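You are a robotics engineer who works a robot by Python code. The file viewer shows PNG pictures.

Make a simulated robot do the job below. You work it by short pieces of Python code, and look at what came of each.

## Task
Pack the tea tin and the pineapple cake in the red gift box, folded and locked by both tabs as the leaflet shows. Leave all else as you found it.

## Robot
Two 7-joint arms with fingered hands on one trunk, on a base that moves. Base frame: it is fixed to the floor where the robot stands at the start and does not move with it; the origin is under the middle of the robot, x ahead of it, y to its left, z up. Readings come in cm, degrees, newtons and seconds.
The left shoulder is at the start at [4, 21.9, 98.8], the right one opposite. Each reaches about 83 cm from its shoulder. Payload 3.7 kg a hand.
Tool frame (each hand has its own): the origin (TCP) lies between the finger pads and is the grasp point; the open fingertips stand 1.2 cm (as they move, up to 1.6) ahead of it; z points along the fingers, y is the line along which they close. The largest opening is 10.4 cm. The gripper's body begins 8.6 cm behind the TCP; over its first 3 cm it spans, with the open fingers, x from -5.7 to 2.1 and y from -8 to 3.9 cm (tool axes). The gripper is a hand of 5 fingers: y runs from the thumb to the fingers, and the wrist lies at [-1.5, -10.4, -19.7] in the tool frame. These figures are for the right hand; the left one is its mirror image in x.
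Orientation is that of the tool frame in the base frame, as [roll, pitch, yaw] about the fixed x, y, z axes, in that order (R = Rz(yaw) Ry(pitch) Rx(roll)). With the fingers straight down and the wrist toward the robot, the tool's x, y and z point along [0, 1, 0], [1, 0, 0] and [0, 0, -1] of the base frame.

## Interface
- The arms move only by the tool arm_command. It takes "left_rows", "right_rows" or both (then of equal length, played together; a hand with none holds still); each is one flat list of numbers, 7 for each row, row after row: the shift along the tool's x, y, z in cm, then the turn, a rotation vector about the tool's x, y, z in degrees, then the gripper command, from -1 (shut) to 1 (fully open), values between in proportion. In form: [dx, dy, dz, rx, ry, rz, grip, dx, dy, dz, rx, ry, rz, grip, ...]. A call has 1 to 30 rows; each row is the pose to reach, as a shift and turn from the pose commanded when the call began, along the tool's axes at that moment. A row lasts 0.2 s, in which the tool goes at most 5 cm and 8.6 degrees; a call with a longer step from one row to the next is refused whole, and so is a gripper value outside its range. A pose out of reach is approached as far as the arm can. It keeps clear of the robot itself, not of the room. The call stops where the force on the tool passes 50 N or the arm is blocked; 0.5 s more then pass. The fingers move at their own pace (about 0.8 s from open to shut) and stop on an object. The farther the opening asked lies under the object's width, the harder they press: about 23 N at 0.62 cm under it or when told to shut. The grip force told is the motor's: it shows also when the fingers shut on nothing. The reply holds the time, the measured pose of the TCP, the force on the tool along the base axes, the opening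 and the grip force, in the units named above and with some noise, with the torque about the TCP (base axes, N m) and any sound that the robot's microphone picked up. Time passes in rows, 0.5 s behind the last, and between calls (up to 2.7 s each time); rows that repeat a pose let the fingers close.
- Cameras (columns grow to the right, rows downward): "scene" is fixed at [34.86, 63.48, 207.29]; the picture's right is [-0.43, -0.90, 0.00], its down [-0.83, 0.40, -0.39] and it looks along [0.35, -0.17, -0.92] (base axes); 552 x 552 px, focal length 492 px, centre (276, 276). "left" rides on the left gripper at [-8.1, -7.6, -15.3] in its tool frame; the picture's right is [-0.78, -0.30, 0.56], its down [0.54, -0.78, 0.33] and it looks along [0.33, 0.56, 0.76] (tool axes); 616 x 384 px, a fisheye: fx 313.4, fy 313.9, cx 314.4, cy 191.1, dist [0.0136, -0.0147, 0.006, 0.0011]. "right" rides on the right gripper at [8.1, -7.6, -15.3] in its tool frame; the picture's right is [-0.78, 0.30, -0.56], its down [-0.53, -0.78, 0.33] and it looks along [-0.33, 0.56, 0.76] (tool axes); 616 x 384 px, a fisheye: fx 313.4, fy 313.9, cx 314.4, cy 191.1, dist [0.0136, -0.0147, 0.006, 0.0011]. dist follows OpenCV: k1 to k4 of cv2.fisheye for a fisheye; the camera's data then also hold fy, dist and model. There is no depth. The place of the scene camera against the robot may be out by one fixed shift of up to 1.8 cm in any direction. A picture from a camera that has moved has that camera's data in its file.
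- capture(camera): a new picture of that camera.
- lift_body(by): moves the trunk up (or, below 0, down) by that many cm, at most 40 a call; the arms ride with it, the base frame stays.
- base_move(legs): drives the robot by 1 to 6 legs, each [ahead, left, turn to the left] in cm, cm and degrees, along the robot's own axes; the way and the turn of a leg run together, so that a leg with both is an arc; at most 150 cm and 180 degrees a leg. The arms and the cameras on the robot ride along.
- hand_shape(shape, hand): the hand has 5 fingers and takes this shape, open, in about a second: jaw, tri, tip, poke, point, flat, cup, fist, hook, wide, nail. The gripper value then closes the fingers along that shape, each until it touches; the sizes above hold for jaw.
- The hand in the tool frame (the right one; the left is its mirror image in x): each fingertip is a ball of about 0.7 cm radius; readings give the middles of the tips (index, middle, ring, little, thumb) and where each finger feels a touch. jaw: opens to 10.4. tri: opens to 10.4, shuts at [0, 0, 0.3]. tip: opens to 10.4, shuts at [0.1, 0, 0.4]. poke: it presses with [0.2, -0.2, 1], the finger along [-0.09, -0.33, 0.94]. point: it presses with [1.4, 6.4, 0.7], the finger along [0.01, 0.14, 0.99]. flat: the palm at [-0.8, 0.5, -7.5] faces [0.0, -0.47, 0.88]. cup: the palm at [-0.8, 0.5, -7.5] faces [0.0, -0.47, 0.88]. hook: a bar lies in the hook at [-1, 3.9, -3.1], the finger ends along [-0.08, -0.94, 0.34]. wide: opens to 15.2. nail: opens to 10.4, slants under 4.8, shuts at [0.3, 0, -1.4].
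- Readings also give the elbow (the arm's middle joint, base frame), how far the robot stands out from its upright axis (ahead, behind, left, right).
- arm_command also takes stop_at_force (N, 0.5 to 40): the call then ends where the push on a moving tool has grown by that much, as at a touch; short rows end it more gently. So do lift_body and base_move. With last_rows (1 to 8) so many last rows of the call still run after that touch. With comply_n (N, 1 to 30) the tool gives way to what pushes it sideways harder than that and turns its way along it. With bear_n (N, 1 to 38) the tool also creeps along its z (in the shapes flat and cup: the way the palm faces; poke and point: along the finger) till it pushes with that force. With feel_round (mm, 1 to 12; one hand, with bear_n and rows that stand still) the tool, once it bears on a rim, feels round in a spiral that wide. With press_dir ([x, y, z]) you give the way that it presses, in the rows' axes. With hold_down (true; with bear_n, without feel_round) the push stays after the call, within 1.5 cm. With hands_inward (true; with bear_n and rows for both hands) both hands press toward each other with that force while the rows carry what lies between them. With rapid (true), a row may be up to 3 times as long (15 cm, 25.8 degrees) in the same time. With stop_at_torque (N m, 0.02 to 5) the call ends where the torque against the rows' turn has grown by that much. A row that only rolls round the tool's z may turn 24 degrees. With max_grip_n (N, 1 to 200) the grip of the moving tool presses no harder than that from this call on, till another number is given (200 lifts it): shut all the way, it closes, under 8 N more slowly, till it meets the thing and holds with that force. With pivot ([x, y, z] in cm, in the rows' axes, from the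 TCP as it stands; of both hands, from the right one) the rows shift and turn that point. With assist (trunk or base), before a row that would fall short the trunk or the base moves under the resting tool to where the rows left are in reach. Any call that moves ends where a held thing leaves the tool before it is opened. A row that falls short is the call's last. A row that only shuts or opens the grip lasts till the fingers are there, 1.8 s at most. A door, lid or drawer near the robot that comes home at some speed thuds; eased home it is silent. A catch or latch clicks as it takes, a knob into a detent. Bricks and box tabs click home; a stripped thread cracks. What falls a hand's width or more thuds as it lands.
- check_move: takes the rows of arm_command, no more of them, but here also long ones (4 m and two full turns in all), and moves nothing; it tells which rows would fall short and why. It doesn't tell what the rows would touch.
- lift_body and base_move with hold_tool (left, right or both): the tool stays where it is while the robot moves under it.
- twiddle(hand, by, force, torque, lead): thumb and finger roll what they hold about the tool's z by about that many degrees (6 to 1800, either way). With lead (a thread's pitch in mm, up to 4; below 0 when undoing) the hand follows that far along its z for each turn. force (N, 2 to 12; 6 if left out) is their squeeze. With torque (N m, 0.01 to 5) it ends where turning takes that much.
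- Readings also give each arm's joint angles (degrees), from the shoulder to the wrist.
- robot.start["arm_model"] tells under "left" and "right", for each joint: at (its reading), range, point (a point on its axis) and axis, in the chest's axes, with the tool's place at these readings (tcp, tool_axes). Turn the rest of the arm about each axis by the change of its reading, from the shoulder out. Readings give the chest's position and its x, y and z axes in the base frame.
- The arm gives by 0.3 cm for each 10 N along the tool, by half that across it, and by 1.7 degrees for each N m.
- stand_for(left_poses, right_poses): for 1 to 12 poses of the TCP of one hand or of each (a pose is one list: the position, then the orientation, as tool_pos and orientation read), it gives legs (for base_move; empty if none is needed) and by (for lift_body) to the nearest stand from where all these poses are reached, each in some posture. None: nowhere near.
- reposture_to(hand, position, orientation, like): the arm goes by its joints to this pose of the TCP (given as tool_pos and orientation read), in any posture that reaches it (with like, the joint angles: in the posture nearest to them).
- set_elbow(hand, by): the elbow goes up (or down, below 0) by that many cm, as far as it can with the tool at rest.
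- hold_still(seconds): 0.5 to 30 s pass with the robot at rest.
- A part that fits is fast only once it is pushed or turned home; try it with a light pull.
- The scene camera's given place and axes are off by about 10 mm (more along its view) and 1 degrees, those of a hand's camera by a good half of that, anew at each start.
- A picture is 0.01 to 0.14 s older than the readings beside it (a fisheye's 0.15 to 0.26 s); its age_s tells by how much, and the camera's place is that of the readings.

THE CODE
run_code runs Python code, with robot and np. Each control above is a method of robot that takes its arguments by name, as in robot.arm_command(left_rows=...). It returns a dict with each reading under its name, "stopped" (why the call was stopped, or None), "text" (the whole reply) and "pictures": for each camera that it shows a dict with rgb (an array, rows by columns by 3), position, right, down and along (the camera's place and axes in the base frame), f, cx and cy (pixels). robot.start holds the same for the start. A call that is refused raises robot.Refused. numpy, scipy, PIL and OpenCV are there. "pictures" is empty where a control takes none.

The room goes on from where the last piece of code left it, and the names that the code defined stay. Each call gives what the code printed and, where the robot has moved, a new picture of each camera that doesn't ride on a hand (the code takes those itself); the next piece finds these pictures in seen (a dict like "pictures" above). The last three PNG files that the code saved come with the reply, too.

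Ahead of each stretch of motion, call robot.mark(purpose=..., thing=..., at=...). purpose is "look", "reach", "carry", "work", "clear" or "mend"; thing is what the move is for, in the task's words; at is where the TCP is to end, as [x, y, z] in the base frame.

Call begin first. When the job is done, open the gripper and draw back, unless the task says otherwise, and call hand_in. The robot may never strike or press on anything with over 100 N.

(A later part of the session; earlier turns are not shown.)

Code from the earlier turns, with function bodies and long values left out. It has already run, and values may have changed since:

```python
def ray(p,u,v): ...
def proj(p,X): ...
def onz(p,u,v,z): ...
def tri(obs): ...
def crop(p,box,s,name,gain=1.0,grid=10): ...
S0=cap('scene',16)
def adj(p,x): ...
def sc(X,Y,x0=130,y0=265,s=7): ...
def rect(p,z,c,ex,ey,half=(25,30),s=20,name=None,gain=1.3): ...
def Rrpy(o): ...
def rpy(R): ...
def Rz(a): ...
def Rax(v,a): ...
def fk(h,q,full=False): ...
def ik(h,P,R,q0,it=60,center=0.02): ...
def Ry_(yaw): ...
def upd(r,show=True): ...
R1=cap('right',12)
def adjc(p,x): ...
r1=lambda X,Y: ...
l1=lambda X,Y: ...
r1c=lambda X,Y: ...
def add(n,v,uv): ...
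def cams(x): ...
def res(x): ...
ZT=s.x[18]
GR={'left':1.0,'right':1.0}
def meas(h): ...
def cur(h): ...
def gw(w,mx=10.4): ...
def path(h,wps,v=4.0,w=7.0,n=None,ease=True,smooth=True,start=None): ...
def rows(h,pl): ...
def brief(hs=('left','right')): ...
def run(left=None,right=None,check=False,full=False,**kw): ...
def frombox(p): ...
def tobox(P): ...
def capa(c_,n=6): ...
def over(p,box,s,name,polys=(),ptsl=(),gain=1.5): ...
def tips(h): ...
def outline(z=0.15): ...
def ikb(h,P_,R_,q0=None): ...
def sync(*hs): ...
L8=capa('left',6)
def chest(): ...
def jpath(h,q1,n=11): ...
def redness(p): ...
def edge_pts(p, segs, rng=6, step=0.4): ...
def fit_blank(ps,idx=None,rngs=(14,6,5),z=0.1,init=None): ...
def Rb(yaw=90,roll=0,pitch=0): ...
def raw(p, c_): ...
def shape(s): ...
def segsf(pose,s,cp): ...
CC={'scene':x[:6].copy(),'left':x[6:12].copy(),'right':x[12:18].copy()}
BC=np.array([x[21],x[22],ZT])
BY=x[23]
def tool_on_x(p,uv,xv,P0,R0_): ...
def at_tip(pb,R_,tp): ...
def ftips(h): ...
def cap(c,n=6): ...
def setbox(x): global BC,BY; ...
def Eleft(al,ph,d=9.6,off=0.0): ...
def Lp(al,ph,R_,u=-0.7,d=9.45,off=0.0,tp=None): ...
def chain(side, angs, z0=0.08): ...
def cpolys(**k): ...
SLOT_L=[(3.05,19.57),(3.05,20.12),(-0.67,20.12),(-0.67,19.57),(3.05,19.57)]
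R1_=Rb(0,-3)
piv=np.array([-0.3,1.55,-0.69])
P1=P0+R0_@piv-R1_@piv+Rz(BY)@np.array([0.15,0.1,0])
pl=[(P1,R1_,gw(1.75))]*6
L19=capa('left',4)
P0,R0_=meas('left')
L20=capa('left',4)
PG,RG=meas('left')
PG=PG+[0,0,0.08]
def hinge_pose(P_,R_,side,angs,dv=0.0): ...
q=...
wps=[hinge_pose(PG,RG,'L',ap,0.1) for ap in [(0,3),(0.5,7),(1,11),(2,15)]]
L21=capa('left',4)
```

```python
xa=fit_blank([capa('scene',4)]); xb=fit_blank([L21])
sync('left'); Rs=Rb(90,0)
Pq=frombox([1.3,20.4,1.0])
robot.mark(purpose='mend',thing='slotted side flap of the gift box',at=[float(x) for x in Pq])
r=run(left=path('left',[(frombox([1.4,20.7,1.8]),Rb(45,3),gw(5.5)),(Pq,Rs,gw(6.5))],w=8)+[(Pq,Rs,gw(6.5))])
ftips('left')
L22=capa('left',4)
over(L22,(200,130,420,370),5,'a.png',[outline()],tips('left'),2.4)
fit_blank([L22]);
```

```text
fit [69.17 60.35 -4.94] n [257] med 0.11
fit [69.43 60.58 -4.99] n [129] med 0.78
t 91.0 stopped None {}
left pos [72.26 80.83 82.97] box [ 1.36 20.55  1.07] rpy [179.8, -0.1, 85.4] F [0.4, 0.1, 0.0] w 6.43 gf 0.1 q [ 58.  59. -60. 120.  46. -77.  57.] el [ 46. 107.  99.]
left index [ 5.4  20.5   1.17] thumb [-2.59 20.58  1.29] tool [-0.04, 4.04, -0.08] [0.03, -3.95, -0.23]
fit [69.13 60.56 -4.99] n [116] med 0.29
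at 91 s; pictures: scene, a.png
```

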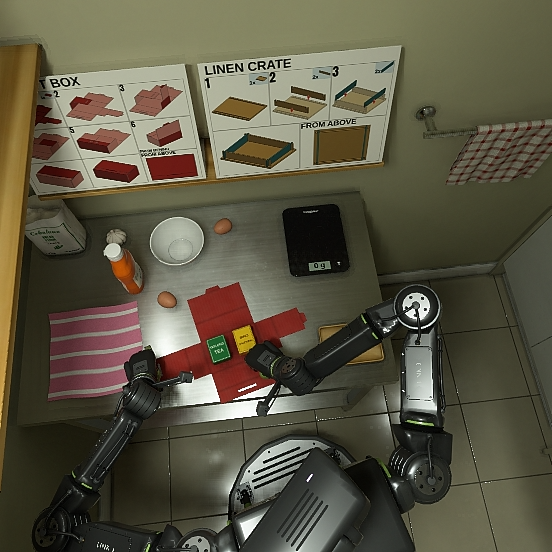

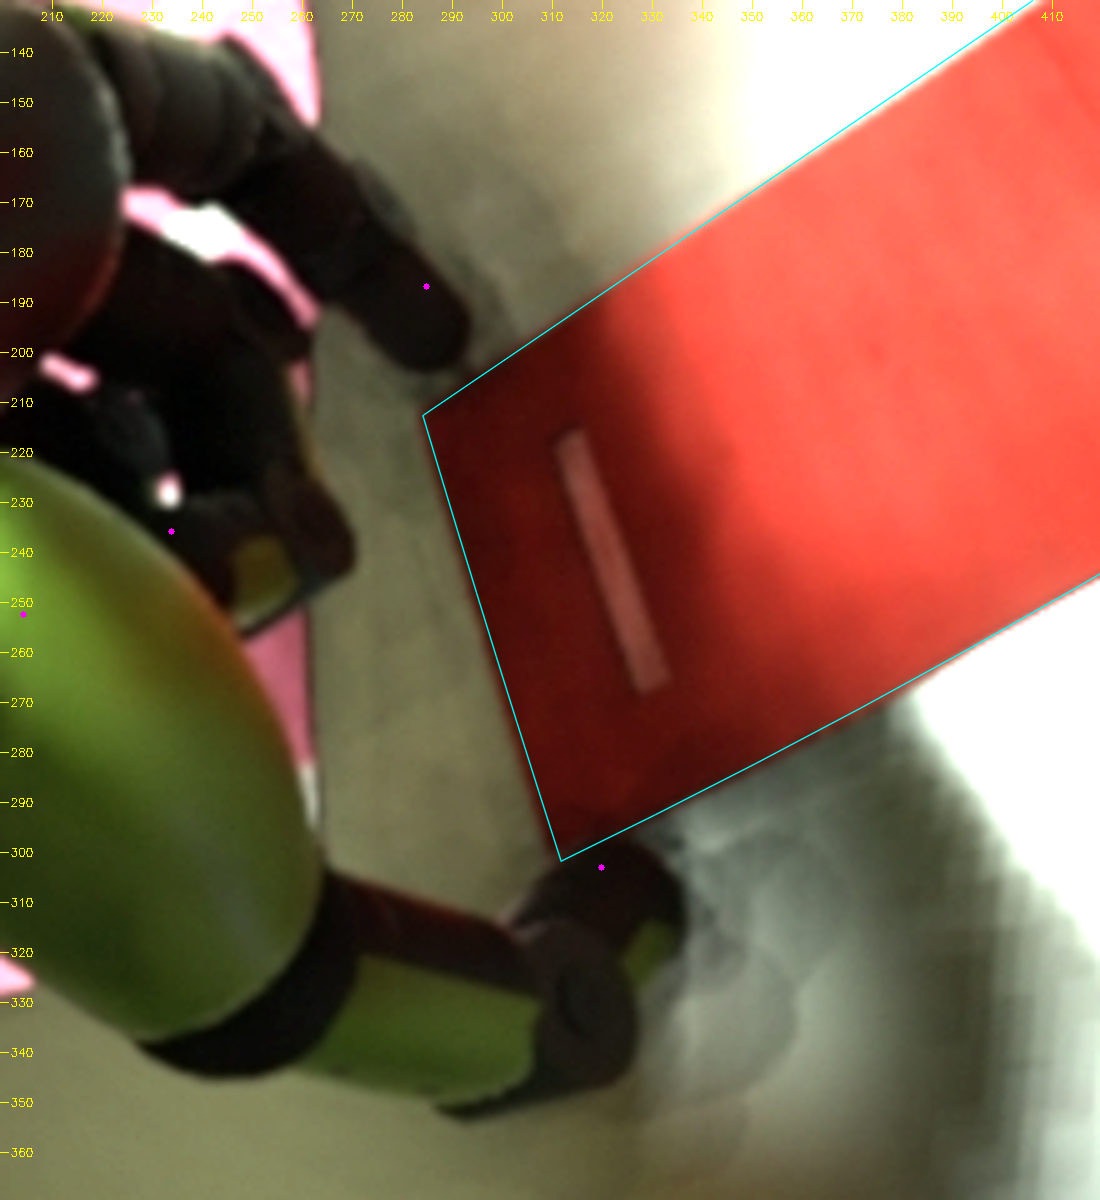

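```python
sync('left'); Rs=Rb(90,0,-1)
Pq=frombox([1.2,20.2,0.8])
r=run(left=[(Pq,Rs,gw(5.9))]*2)
ftips('left')
sync('left')
r=run(left=path('left',[(frombox([1.2,20.2,-0.7]),Rs)],v=0.2,ease=False),stop_at_force=2.5)
sync('left'); P0,R0_=meas('left')
r=run(left=[(P0,R0_,GR['left'])]*4,bear_n=5)
ftips('left')
L23=capa('left',4)
over(L23,(200,130,420,370),5,'a.png',[outline()],tips('left'),2.4)
```

```text
t 91.8 stopped None {}
left pos [72.04 80.35 82.65] box [ 1.18 20.05  0.75] rpy [179.4, 0.4, 85.6] F [-0.2, 1.3, 0.0] w 6.17 gf 4.6 q [ 57.  59. -61. 120.  45. -77.  58.] el [ 46. 107.  99.]
left index [ 4.55 20.1   1.2 ] thumb [-2.28 20.    1.13] tool [0.04, 3.38, -0.41] [-0.05, -3.45, -0.41]
t 93.2 stopped stopped in row 5 (left hand): the force on the tool changed by as much as was asked; the commanded pose now lies on the row's line, as far along as the tool got {'stopped in row 5 (left hand)': "the force on the tool changed by as much as was asked; the commanded pose now lies on the row's line, as far along as the tool got"}
left pos [72.04 80.5  82.3 ] box [ 1.17 20.2   0.4 ] rpy [179.2, -0.1, 85.4] F [-0.1, -0.4, 0.4] w 5.88 gf 0.0 q [ 56.  59. -61. 120.  44. -77.  58.] el [ 46. 107.  99.]
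    left_touch [None, None, None, None, [0.33, -3.59, 0.35]]
t 94.5 stopped None {}
left pos [72.03 80.36 82.35] box [ 1.17 20.06  0.45] rpy [179.2, -0.1, 85.4] F [-0.2, -0.1, 4.5] w 5.88 gf 0.1 q [ 56.  59. -61. 120.  44. -77.  58.] el [ 46. 107.  99.]
    left_mean force [-0.01, -0.11, 4.36]
    left_touch [None, None, None, None, [0.36, -3.67, 0.29]]
left index [ 4.77 20.08  1.13] thumb [-2.55 20.14  1.12] tool [0.03, 3.61, -0.63] [0.07, -3.71, -0.72]
  touch [None, None, None, None, array([-2.5 , 20.43,  0.11])]
at 94 s; pictures: scene, a.png
```

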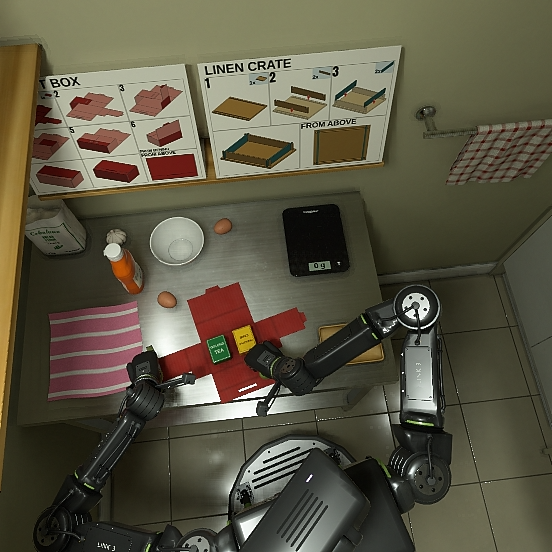

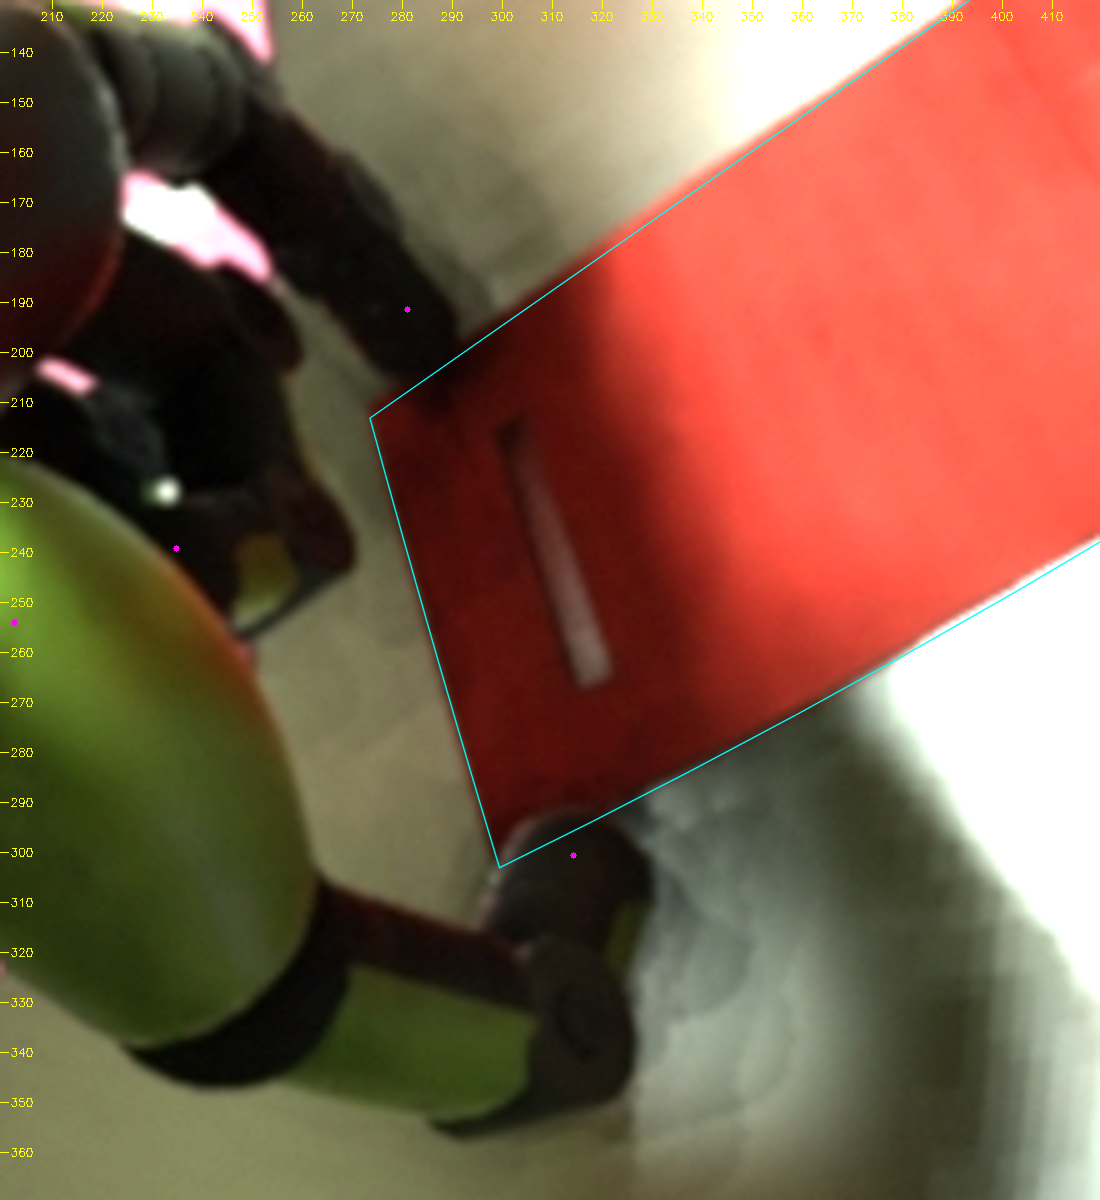

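```python
sync('left'); P0,R0_=meas('left')
R1_=Rb(90,0,2.0); piv=np.array([0.05,-3.67,0.3])
P1=P0+R0_@piv-R1_@piv+Rz(BY)@np.array([0.28,0.0,0])
r=run(left=[(P1,R1_,GR['left'])]*5,bear_n=5)
ftips('left')
L24=capa('left',4)
over(L24,(200,130,420,370),5,'a.png',[outline()],tips('left'),3.2)
```

```text
t 96.0 stopped None {}
left pos [72.3  80.38 82.35] box [ 1.43 20.1   0.45] rpy [-178.8, 0.2, 85.8] F [-1.8, 0.4, 5.8] w 5.88 gf 0.0 q [ 57.  58. -61. 118.  46. -78.  57.] el [ 46. 107.  98.]
    left_mean force [-1.03, -0.11, 5.18]
    left_touch [[-0.25, 3.52, 0.2], None, None, None, None]
left index [ 5.06 20.15  1.01] thumb [-2.27 20.05  1.14] tool [0.03, 3.61, -0.63] [-0.03, -3.72, -0.61]
  touch [array([ 4.95, 19.87,  0.18]), None, None, None, None]
at 96 s; pictures: scene, a.png
```

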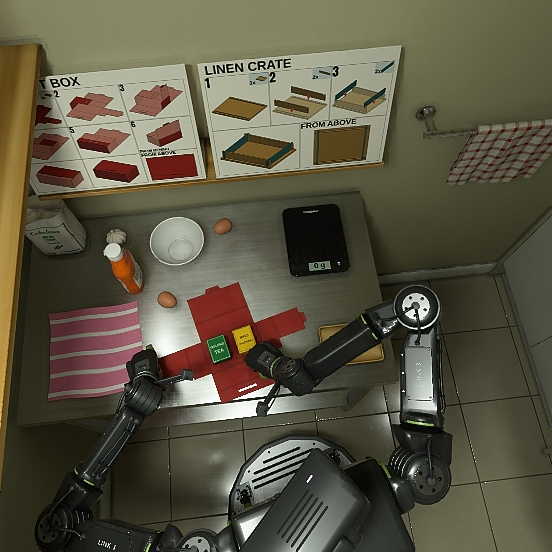

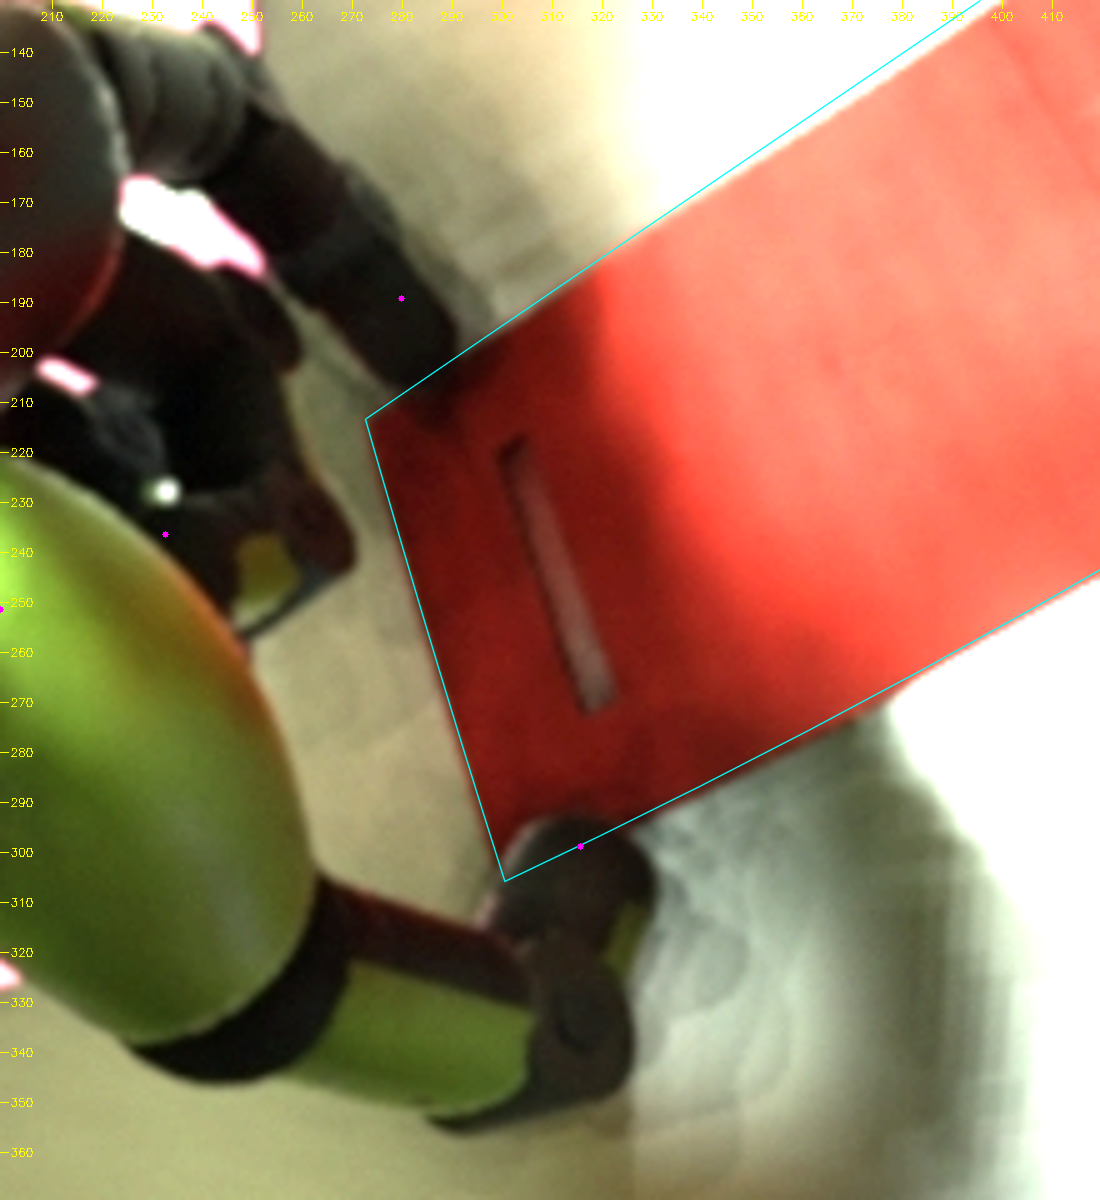

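```python
sync('left'); P0,R0_=meas('left')
R1_=Rb(90,0,0.9); P1=P0+Rz(BY)@np.array([-0.08,0,-0.25])
r=run(left=[(P1,R1_,gw(5.5))]*8,bear_n=6)
ftips('left')
L25=capa('left',4)
over(L25,(200,130,420,370),5,'a.png',[outline()],tips('left'),3.2)
```

```text
t 98.1 stopped None {}
left pos [72.39 80.38 82.1 ] box [ 1.52 20.11  0.2 ] rpy [-178.9, -0.3, 85.4] F [1.6, -0.7, 5.3] w 5.53 gf 1.4 q [ 57.  58. -61. 118.  45. -78.  56.] el [ 46. 107.  99.]
    left_mean force [0.91, -0.52, 5.34]
    left_touch [[-0.04, 3.3, -0.16], None, None, None, [0.33, -3.31, 0.13]]
left index [ 4.86 20.05  1.01] thumb [-1.96 20.16  1.13] tool [-0.05, 3.32, -0.87] [0.05, -3.5, -0.86]
  touch [array([ 4.83, 20.06,  0.3 ]), None, None, None, array([-1.79, 20.44,  0.14])]
at 98 s; pictures: scene, a.png
```

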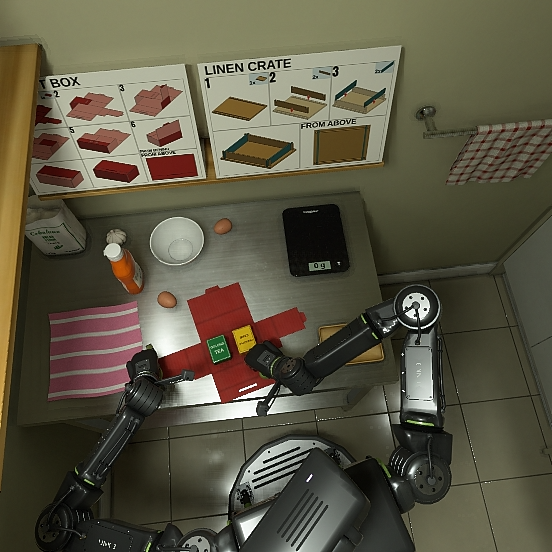

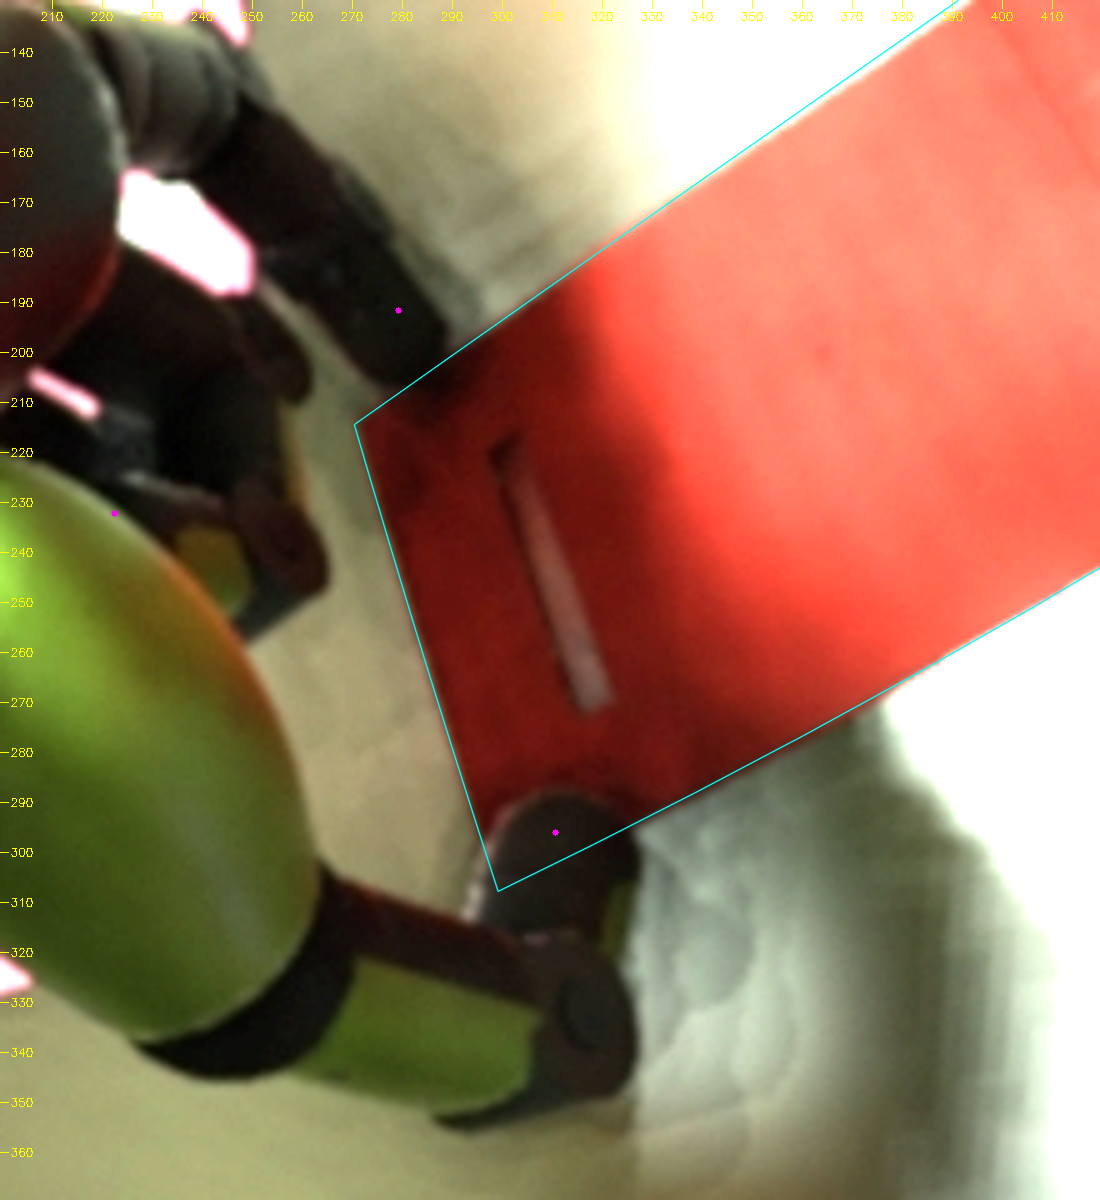

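```python
sync('left'); P0,R0_=meas('left')
r=run(left=[(P0,R0_,gw(5.0))]*5,bear_n=6,max_grip_n=4)
ftips('left')
L26=capa('left',4)
over(L26,(200,130,420,370),5,'a.png',[outline()],tips('left'),3.2)
```

```text
t 99.3 stopped None {}
left pos [72.39 80.36 82.08] box [ 1.53 20.09  0.18] rpy [-179.0, -0.3, 85.4] F [1.5, -0.9, 5.6] w 5.52 gf 4.1 q [ 57.  58. -61. 118.  45. -78.  56.] el [ 46. 107.  99.]
    left_mean force [0.82, -0.95, 5.54]
    left_touch [[0.04, 3.29, -0.06], None, None, None, [0.35, -3.29, -0.07]]
left index [ 4.86 20.03  0.99] thumb [-1.96 20.14  1.1 ] tool [-0.05, 3.32, -0.87] [0.05, -3.5, -0.86]
  touch [array([ 4.82, 20.12,  0.18]), None, None, None, array([-1.76, 20.44,  0.31])]
at 99 s; pictures: scene, a.png
```

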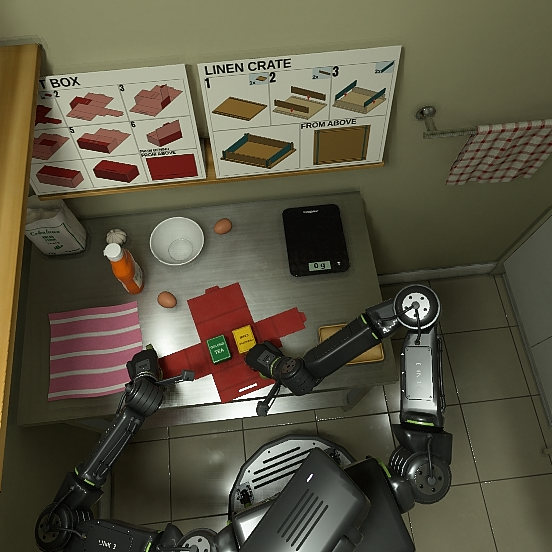

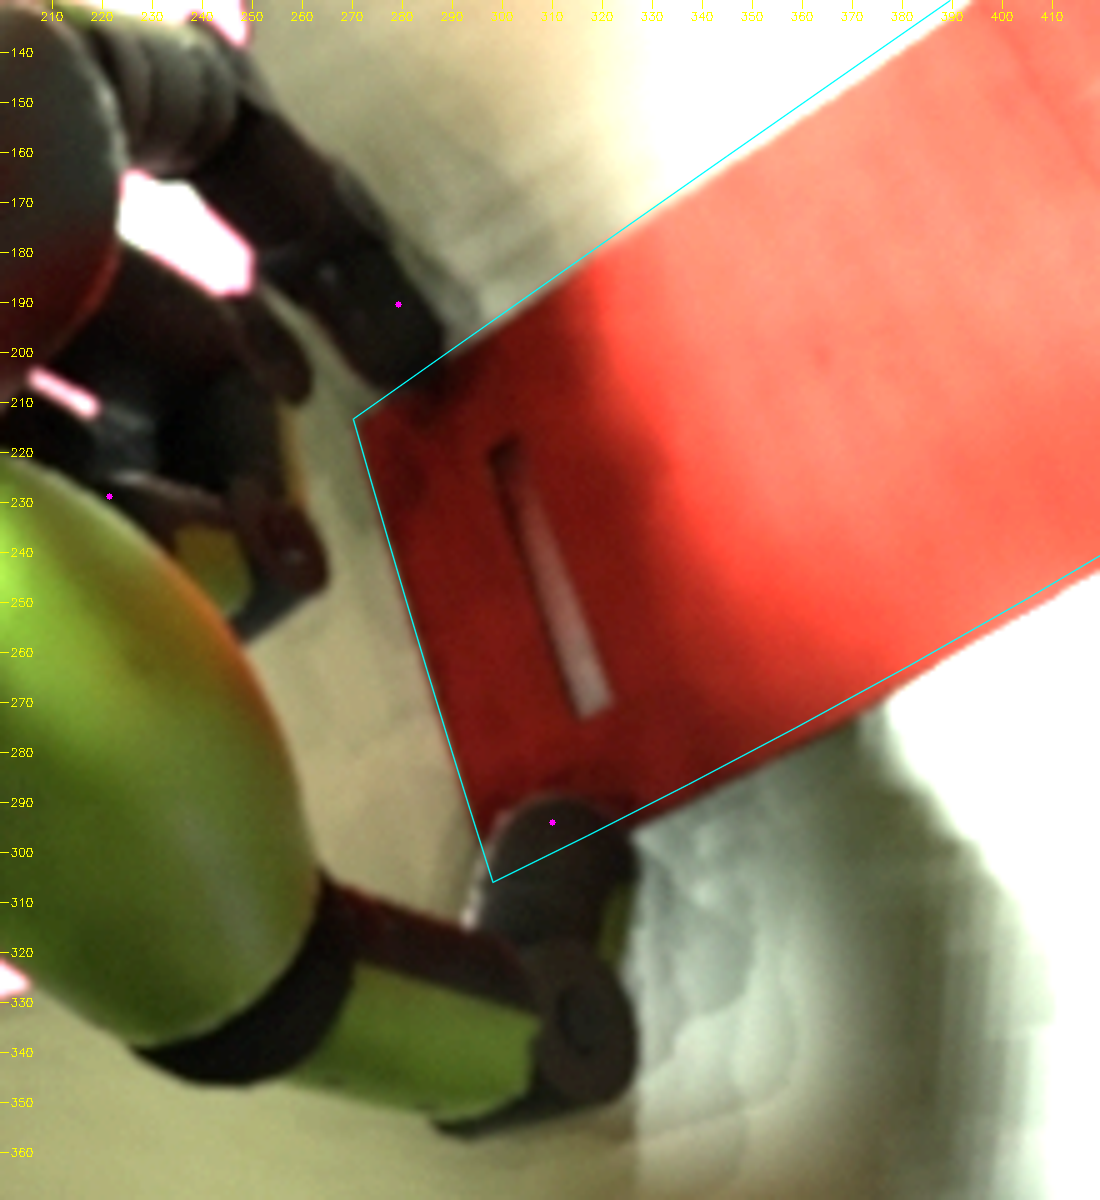

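```python
sync('left'); PG,RG=meas('left')
pin=np.array([0.1,0.0,-0.05]); pin0=tobox(PG+RG@pin); print(pin0)
def pinL(al,ph,R_,u=None,d=None):
    d=pin0[1]-12.15 if d is None else d
    e=Eleft(al,ph,d); return frombox([pin0[0] if u is None else u,e[0]+0.03,e[1]+0.12])-R_@pin
wps=[(pinL(a,p,RG),RG) for a,p in [(0,0.5),(0,2),(0.5,5),(1,9)]]
robot.mark(purpose='work',thing='slotted side flap of the gift box',at=[float(x) for x in pinL(5,30,RG)])
pl=path('left',wps,v=0.25,ease=False); pl+=path('left',[(pinL(a,p,RG),RG) for a,p in [(2,15),(3,22),(5,30)]],v=0.6,ease=False,start=pl[-1][:2])
r=run(left=pl,stop_at_force=6)
ftips('left'); brief(['right'])
L27=capa('left',4)
over(L27,(200,80,520,384),4,'a.png',cpolys(L=(5,30)),tips('left'),1.8)
```

```text
[ 1.53 20.19  0.23]
t 100.7 stopped stopped in row 5 (left hand): the held thing left the tool; the commanded pose is now the measured one {'stopped in row 5 (left hand)': 'the held thing left the tool; the commanded pose is now the measured one'}
left pos [72.03 80.52 82.22] box [ 1.15 20.22  0.32] rpy [-178.4, -0.3, 85.4] F [0.2, -0.8, 0.5] w 5.34 gf 4.0 q [ 57.  58. -61. 118.  46. -79.  56.] el [ 46. 107.  99.]
left index [ 4.22 20.12  1.23] thumb [-1.92 20.25  1.43] tool [-0.09, 3.04, -0.99] [0.03, -3.1, -1.02]
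right pos [60.47 56.35 83.23] box [-8.49 -4.78  1.33] rpy [179.8, 0.3, 114.0] F [-0.1, -0.5, 5.7] w 0.6 gf 0.0 q [ 106.   26. -116.  128. -131.   59.  -91.] el [ 51.  24. 115.]
    right_touch [[0.92, 1.16, 1.26], None, None, None, [0.3, -1.59, 1.29]]
at 101 s; pictures: scene, a.png
```

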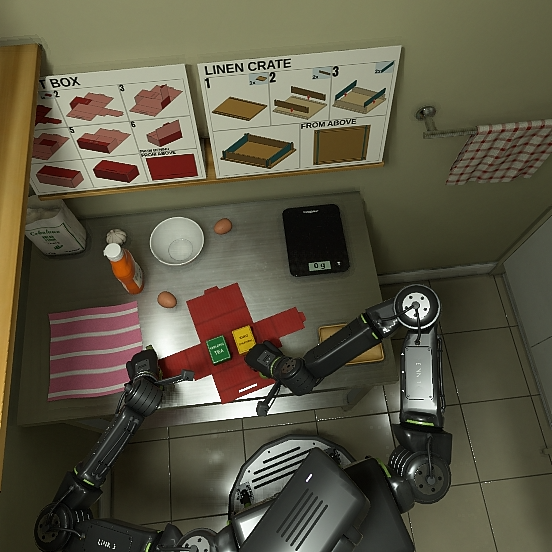

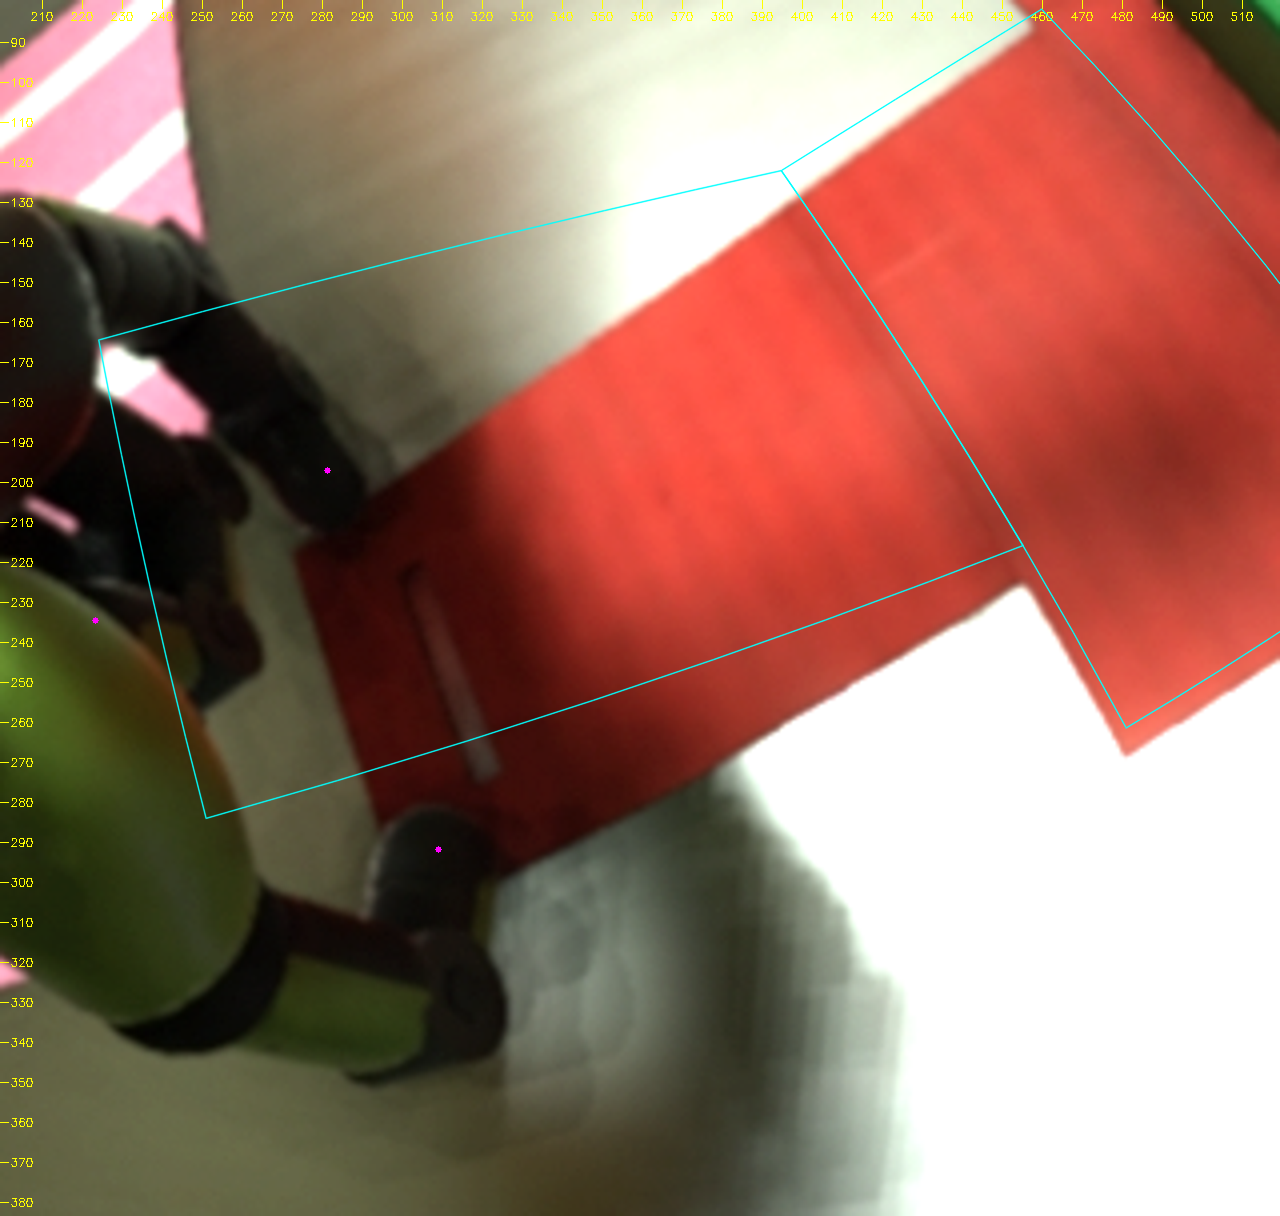

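```python
xa=fit_blank([capa('scene',4)]); xb=fit_blank([L27]); xc=fit_blank([capa('right',4)]); setbox((xa+xb+xc)/3)
# table edge from earlier pictures
Sx=adjc(S0,CC['scene']); R1x=adjc(R1,CC['right']); L8x=adjc(raw(L8,'left'),CC['left'])
EP=np.array([onz(R1x,*r1(0,582),ZT),onz(R1x,*r1(322,938),ZT),onz(R1x,*r1(590,1168),ZT),onz(Sx,398.3,380.5,ZT),onz(Sx,200,401,ZT),onz(Sx,60,418.5,ZT)]); print(EP)
co=np.polyfit(EP[:,1],EP[:,0],1); print(co,EP[:,0]-np.polyval(co,EP[:,1]))
TN=np.array([1,-co[0],0]); TN/=np.linalg.norm(TN); TS=np.cross([0,0,1.],TN); T0=np.array([co[1],0,ZT])
def nin(P_): return (np.array(P_)-T0)@TN
print('n0',nin(BC),'corner',nin(frombox([-1.97,21.72,0])),'psi',BY-np.degrees(np.arctan2(TN[1],TN[0])))
sync(); P0,R0_=meas('right')
Rr=Rb(90,25,1); IXR=np.array([0.25,2.72,-1.3]); Pr=at_tip([5.25,-9.7,1.6],Rr,IXR)
Rl=Rb(90,0,5); IXL=np.array([0,3.8,-0.35]); Pl=at_tip([5.4,19.5,1.6],Rl,IXL)
robot.mark(purpose='mend',thing='red gift box blank',at=[float(x) for x in Pr])
r=run(right=path('right',[(frombox([-7,-8,4]),Rb(112,6)),(frombox([-2,-11,5]),Rb(98,18))],v=3),left=path('left',[(Pl+[0,0,0.4],Rl,gw(6.2))],n=4))
r=upd(robot.hand_shape(shape='nail',hand='right'),False); GR['right']=1.0; sync()
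pl=path('right',[(Pr+[0,0,2.5],Rr,gw(4.0)),(Pr,Rr,gw(4.0))],v=1.5,n=6)
r=run(right=pl+[pl[-1]],left=path('left',[(Pl,Rl)],n=3))
ftips('left'); ftips('right')
R28=capa('right',4); L28=capa('left',4)
over(R28,(130,80,450,384),4,'a.png',[outline()],tips('right'),1.8)
over(L28,(200,130,420,370),5,'b.png',[outline()],tips('left'),2.6)
```

```text
fit [69.09 60.45 -4.01] n [228] med 0.1
fit [69.1  60.68 -4.18] n [101] med 0.17
fit [69.09 60.48 -3.91] n [155] med 0.39
[[ 61.98  80.95  81.9 ]
 [ 57.76  69.18  81.9 ]
 [ 54.84  60.51  81.9 ]
 [ 42.39  25.52  81.9 ]
 [ 60.06  73.56  81.9 ]
 [ 71.55 106.98  81.9 ]]
[ 0.36 33.24] [-0.23 -0.24 -0.06  0.02  0.49  0.02]
n0 13.357247584474546 corner 5.59776980051112 psi 15.659327553387872
t 102.3 stopped None {}
left pos [71.96 79.64 84.  ] box [ 1.52 19.26  2.1 ] rpy [-174.8, 0.0, 85.9] F [-0.9, -0.2, -0.2] w 6.21 gf 0.1 q [ 61.  55. -60. 116.  52. -84.  55.] el [ 48. 106.  99.]
right pos [66.3  49.46 86.83] box [ -2.01 -11.25   4.93] rpy [177.4, -17.8, 94.7] F [0.2, 0.8, -0.4] w 0.84 gf 0.0 q [ 105.   46. -113.  125. -130.   50.  -86.] el [ 45.  15. 113.]
t 105.6 stopped None {}
left pos [72.36 80.07 83.47] box [ 1.88 19.71  1.57] rpy [-174.8, 0.0, 85.9] F [0.0, 0.0, -0.6] w 6.21 gf 0.1 q [ 60.  56. -60. 116.  51. -83.  54.] el [ 47. 106.  99.]
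right pos [70.84 51.1  82.17] box [ 2.41 -9.29  0.27] rpy [-179.1, -25.0, 86.0] F [-0.8, -0.1, 0.3] w 4.22 gf 0.0 q [  95.   41. -112.  113. -134.   44.  -78.] el [ 47.  17. 109.]
left index [ 5.75 19.67  1.61] thumb [-2.   19.77  2.24] tool [-0.04, 3.85, -0.39] [0.05, -3.93, -0.31]
right index [ 5.21 -9.8   1.54] thumb [-0.36 -9.86  1.78] tool [0.07, 2.78, -1.41] [0.12, -2.79, -1.56]
at 106 s; pictures: scene, a.png, b.png
```

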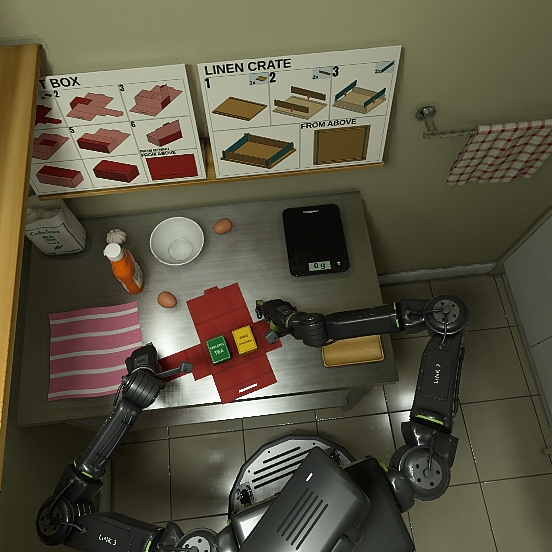

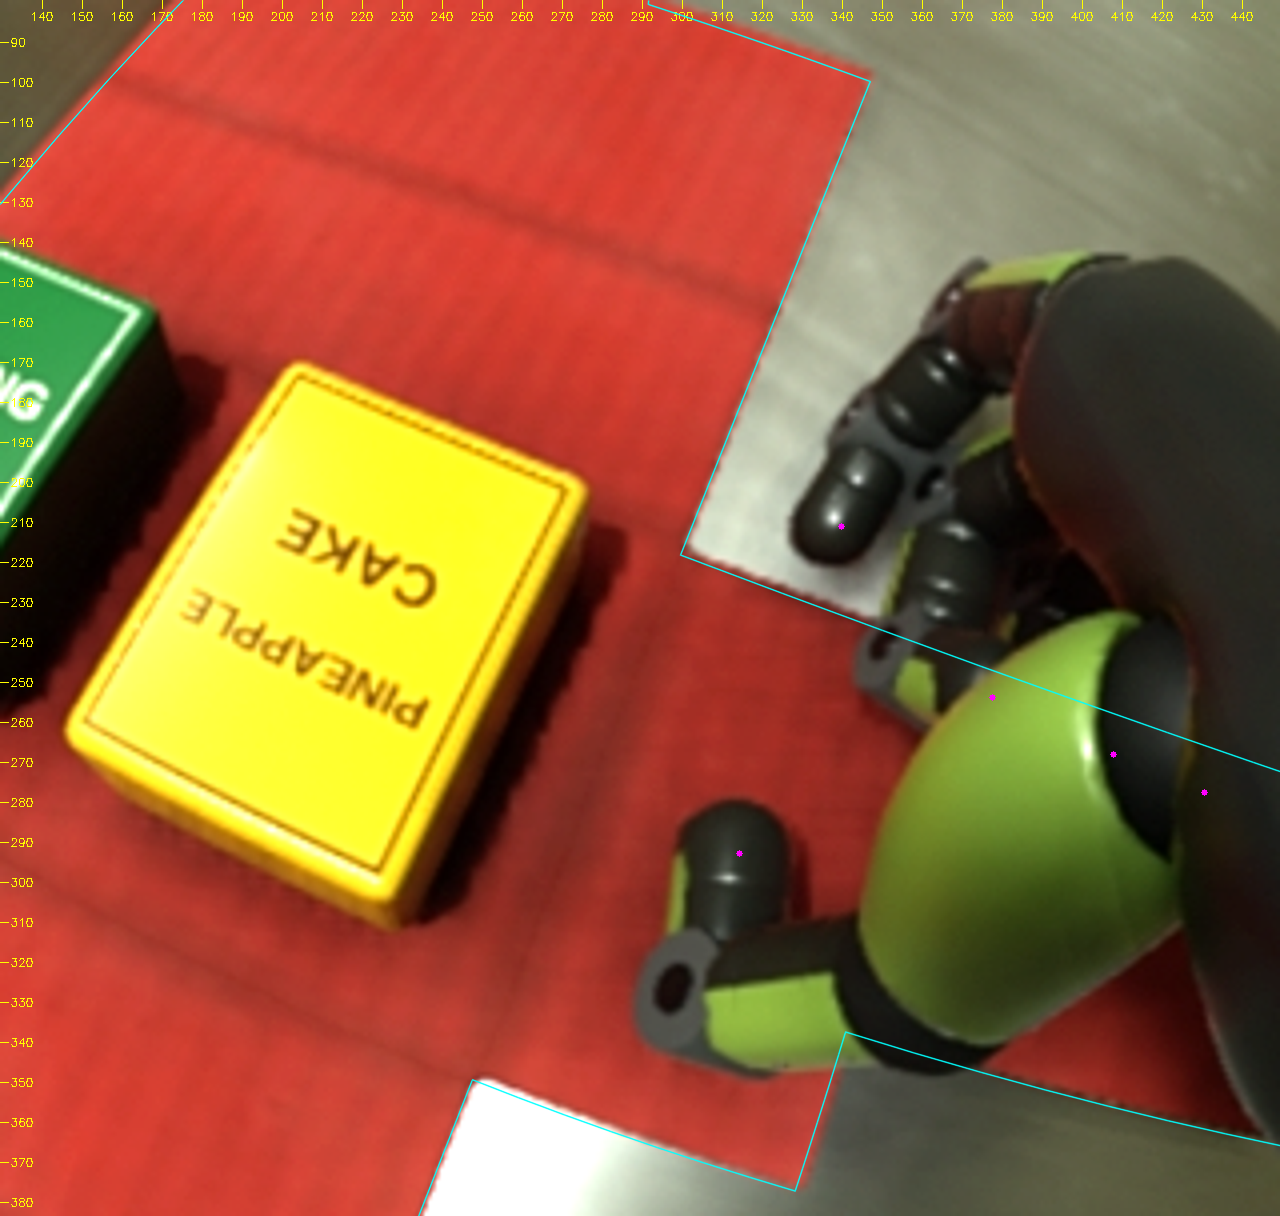

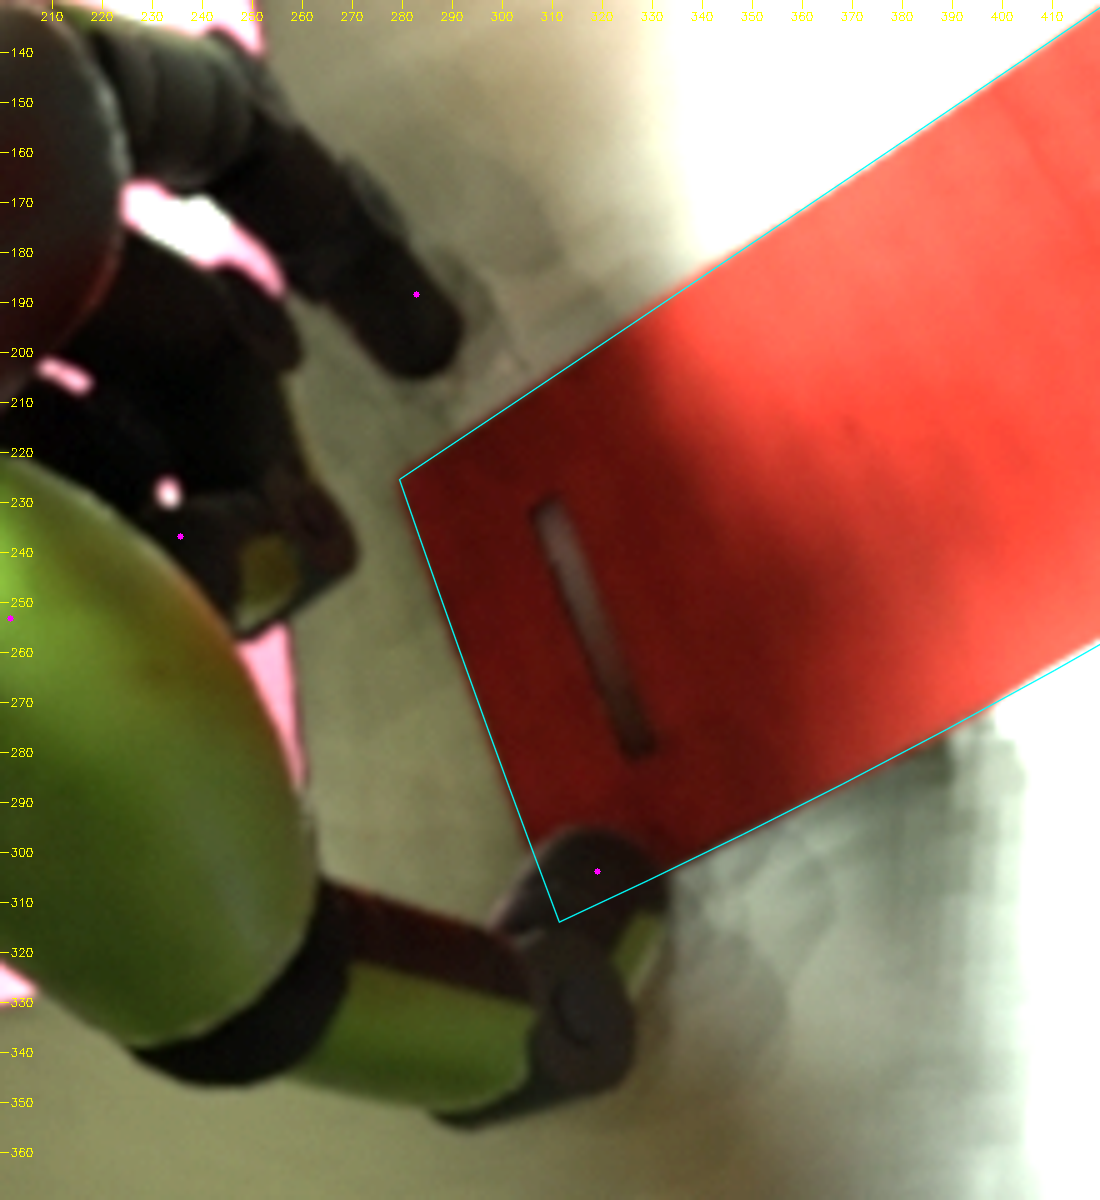

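```python
sync(); Pl,Rl=meas('left'); Pr,Rr=meas('right')
Pl1=Pl+Rz(BY)@np.array([-0.6,0,-0.6]); Pr1=Pr+Rz(BY)@np.array([-0.05,0,-0.62])
robot.mark(purpose='work',thing='red gift box blank',at=[float(x) for x in Pr1-8.2*TN])
r=run(left=[(Pl1,Rl,GR['left'])],right=[(Pr1,Rr,GR['right'])])
sync(); Pl,Rl=meas('left'); Pr,Rr=meas('right')
pll=[(Pl,Rl,GR['left'])]*4+path('left',[(Pl-8.3*TN,Rl)],n=10); plr=[(Pr,Rr,GR['right'])]*4+path('right',[(Pr-8.3*TN,Rr)],n=10)
r=run(left=pll,right=plr,bear_n=2)
ftips('left'); ftips('right')
S29=capa('scene',4); R29=capa('right',4); L29=capa('left',4)
i0=[BC[0]-8*TN[0],BC[1]-8*TN[1],BY]
xa=fit_blank([S29],init=i0); xb=fit_blank([L29],init=xa); xc=fit_blank([R29],init=xa); setbox((xa+xb+xc)/3)
print('n0',nin(BC),'corner',nin(frombox([-1.97,21.72,0])))
def tedge(): return [T0+TS*s_ for s_ in np.arange(30,110,4.)]
over(L29,(0,0,616,384),2,'b.png',[outline(),tedge()],tips('left'),1.8)
over(R29,(0,0,616,384),2,'a.png',[outline(),tedge()],tips('right'),1.5)
```

```text
t 106.2 stopped None {}
left pos [71.67 80.03 82.86] box [ 1.2  19.63  0.96] rpy [-175.0, 0.0, 86.0] F [0.0, -0.8, -0.1] w 6.21 gf 0.0 q [ 59.  56. -60. 117.  50. -82.  55.] el [ 47. 106.  99.]
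right pos [70.92 51.08 81.72] box [ 2.49 -9.31 -0.18] rpy [-179.1, -25.0, 86.0] F [-0.7, -0.5, -0.2] w 4.22 gf 0.1 q [  94.   41. -112.  113. -135.   44.  -77.] el [ 47.  17. 109.]
t 109.5 stopped None {}
left pos [63.81 82.87 82.77] box [-6.84 21.91  0.87] rpy [-175.1, 0.0, 85.9] F [0.9, -0.2, 1.1] w 6.2 gf 0.1 q [ 52.  70. -58. 134.  51. -80.  62.] el [ 41. 111. 101.]
    left_touch [[-0.02, 3.77, 0.48], None, None, None, None]
right pos [63.09 53.83 81.57] box [-5.52 -7.11 -0.33] rpy [-179.1, -25.0, 86.0] F [0.6, 0.1, 2.9] w 4.09 gf 0.1 q [  90.   41. -109.  129. -146.   57.  -66.] el [ 47.  17. 107.]
    right_touch [None, None, None, None, [-0.2, -2.87, -0.66]]
left index [-3.03 21.96  0.92] thumb [-10.73  21.96   1.52] tool [0.06, 3.79, -0.37] [0.05, -3.93, -0.31]
  touch [array([-3.13, 21.88,  0.07]), None, None, None, None]
right index [-2.72 -7.61  0.9 ] thumb [-8.19 -7.59  1.15] tool [0.07, 2.78, -1.37] [0.19, -2.7, -1.5]
  touch [None, None, None, None, array([-8.38, -7.59,  0.23])]
fit [61.4  63.03 -4.17] n [235] med 0.14
fit [61.28 63.25 -4.17] n [114] med 0.27
fit [61.24 63.09 -4.15] n [183] med 0.76
n0 5.153822628736535 corner -2.559287248324653
at 110 s; pictures: scene, b.png, a.png
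```

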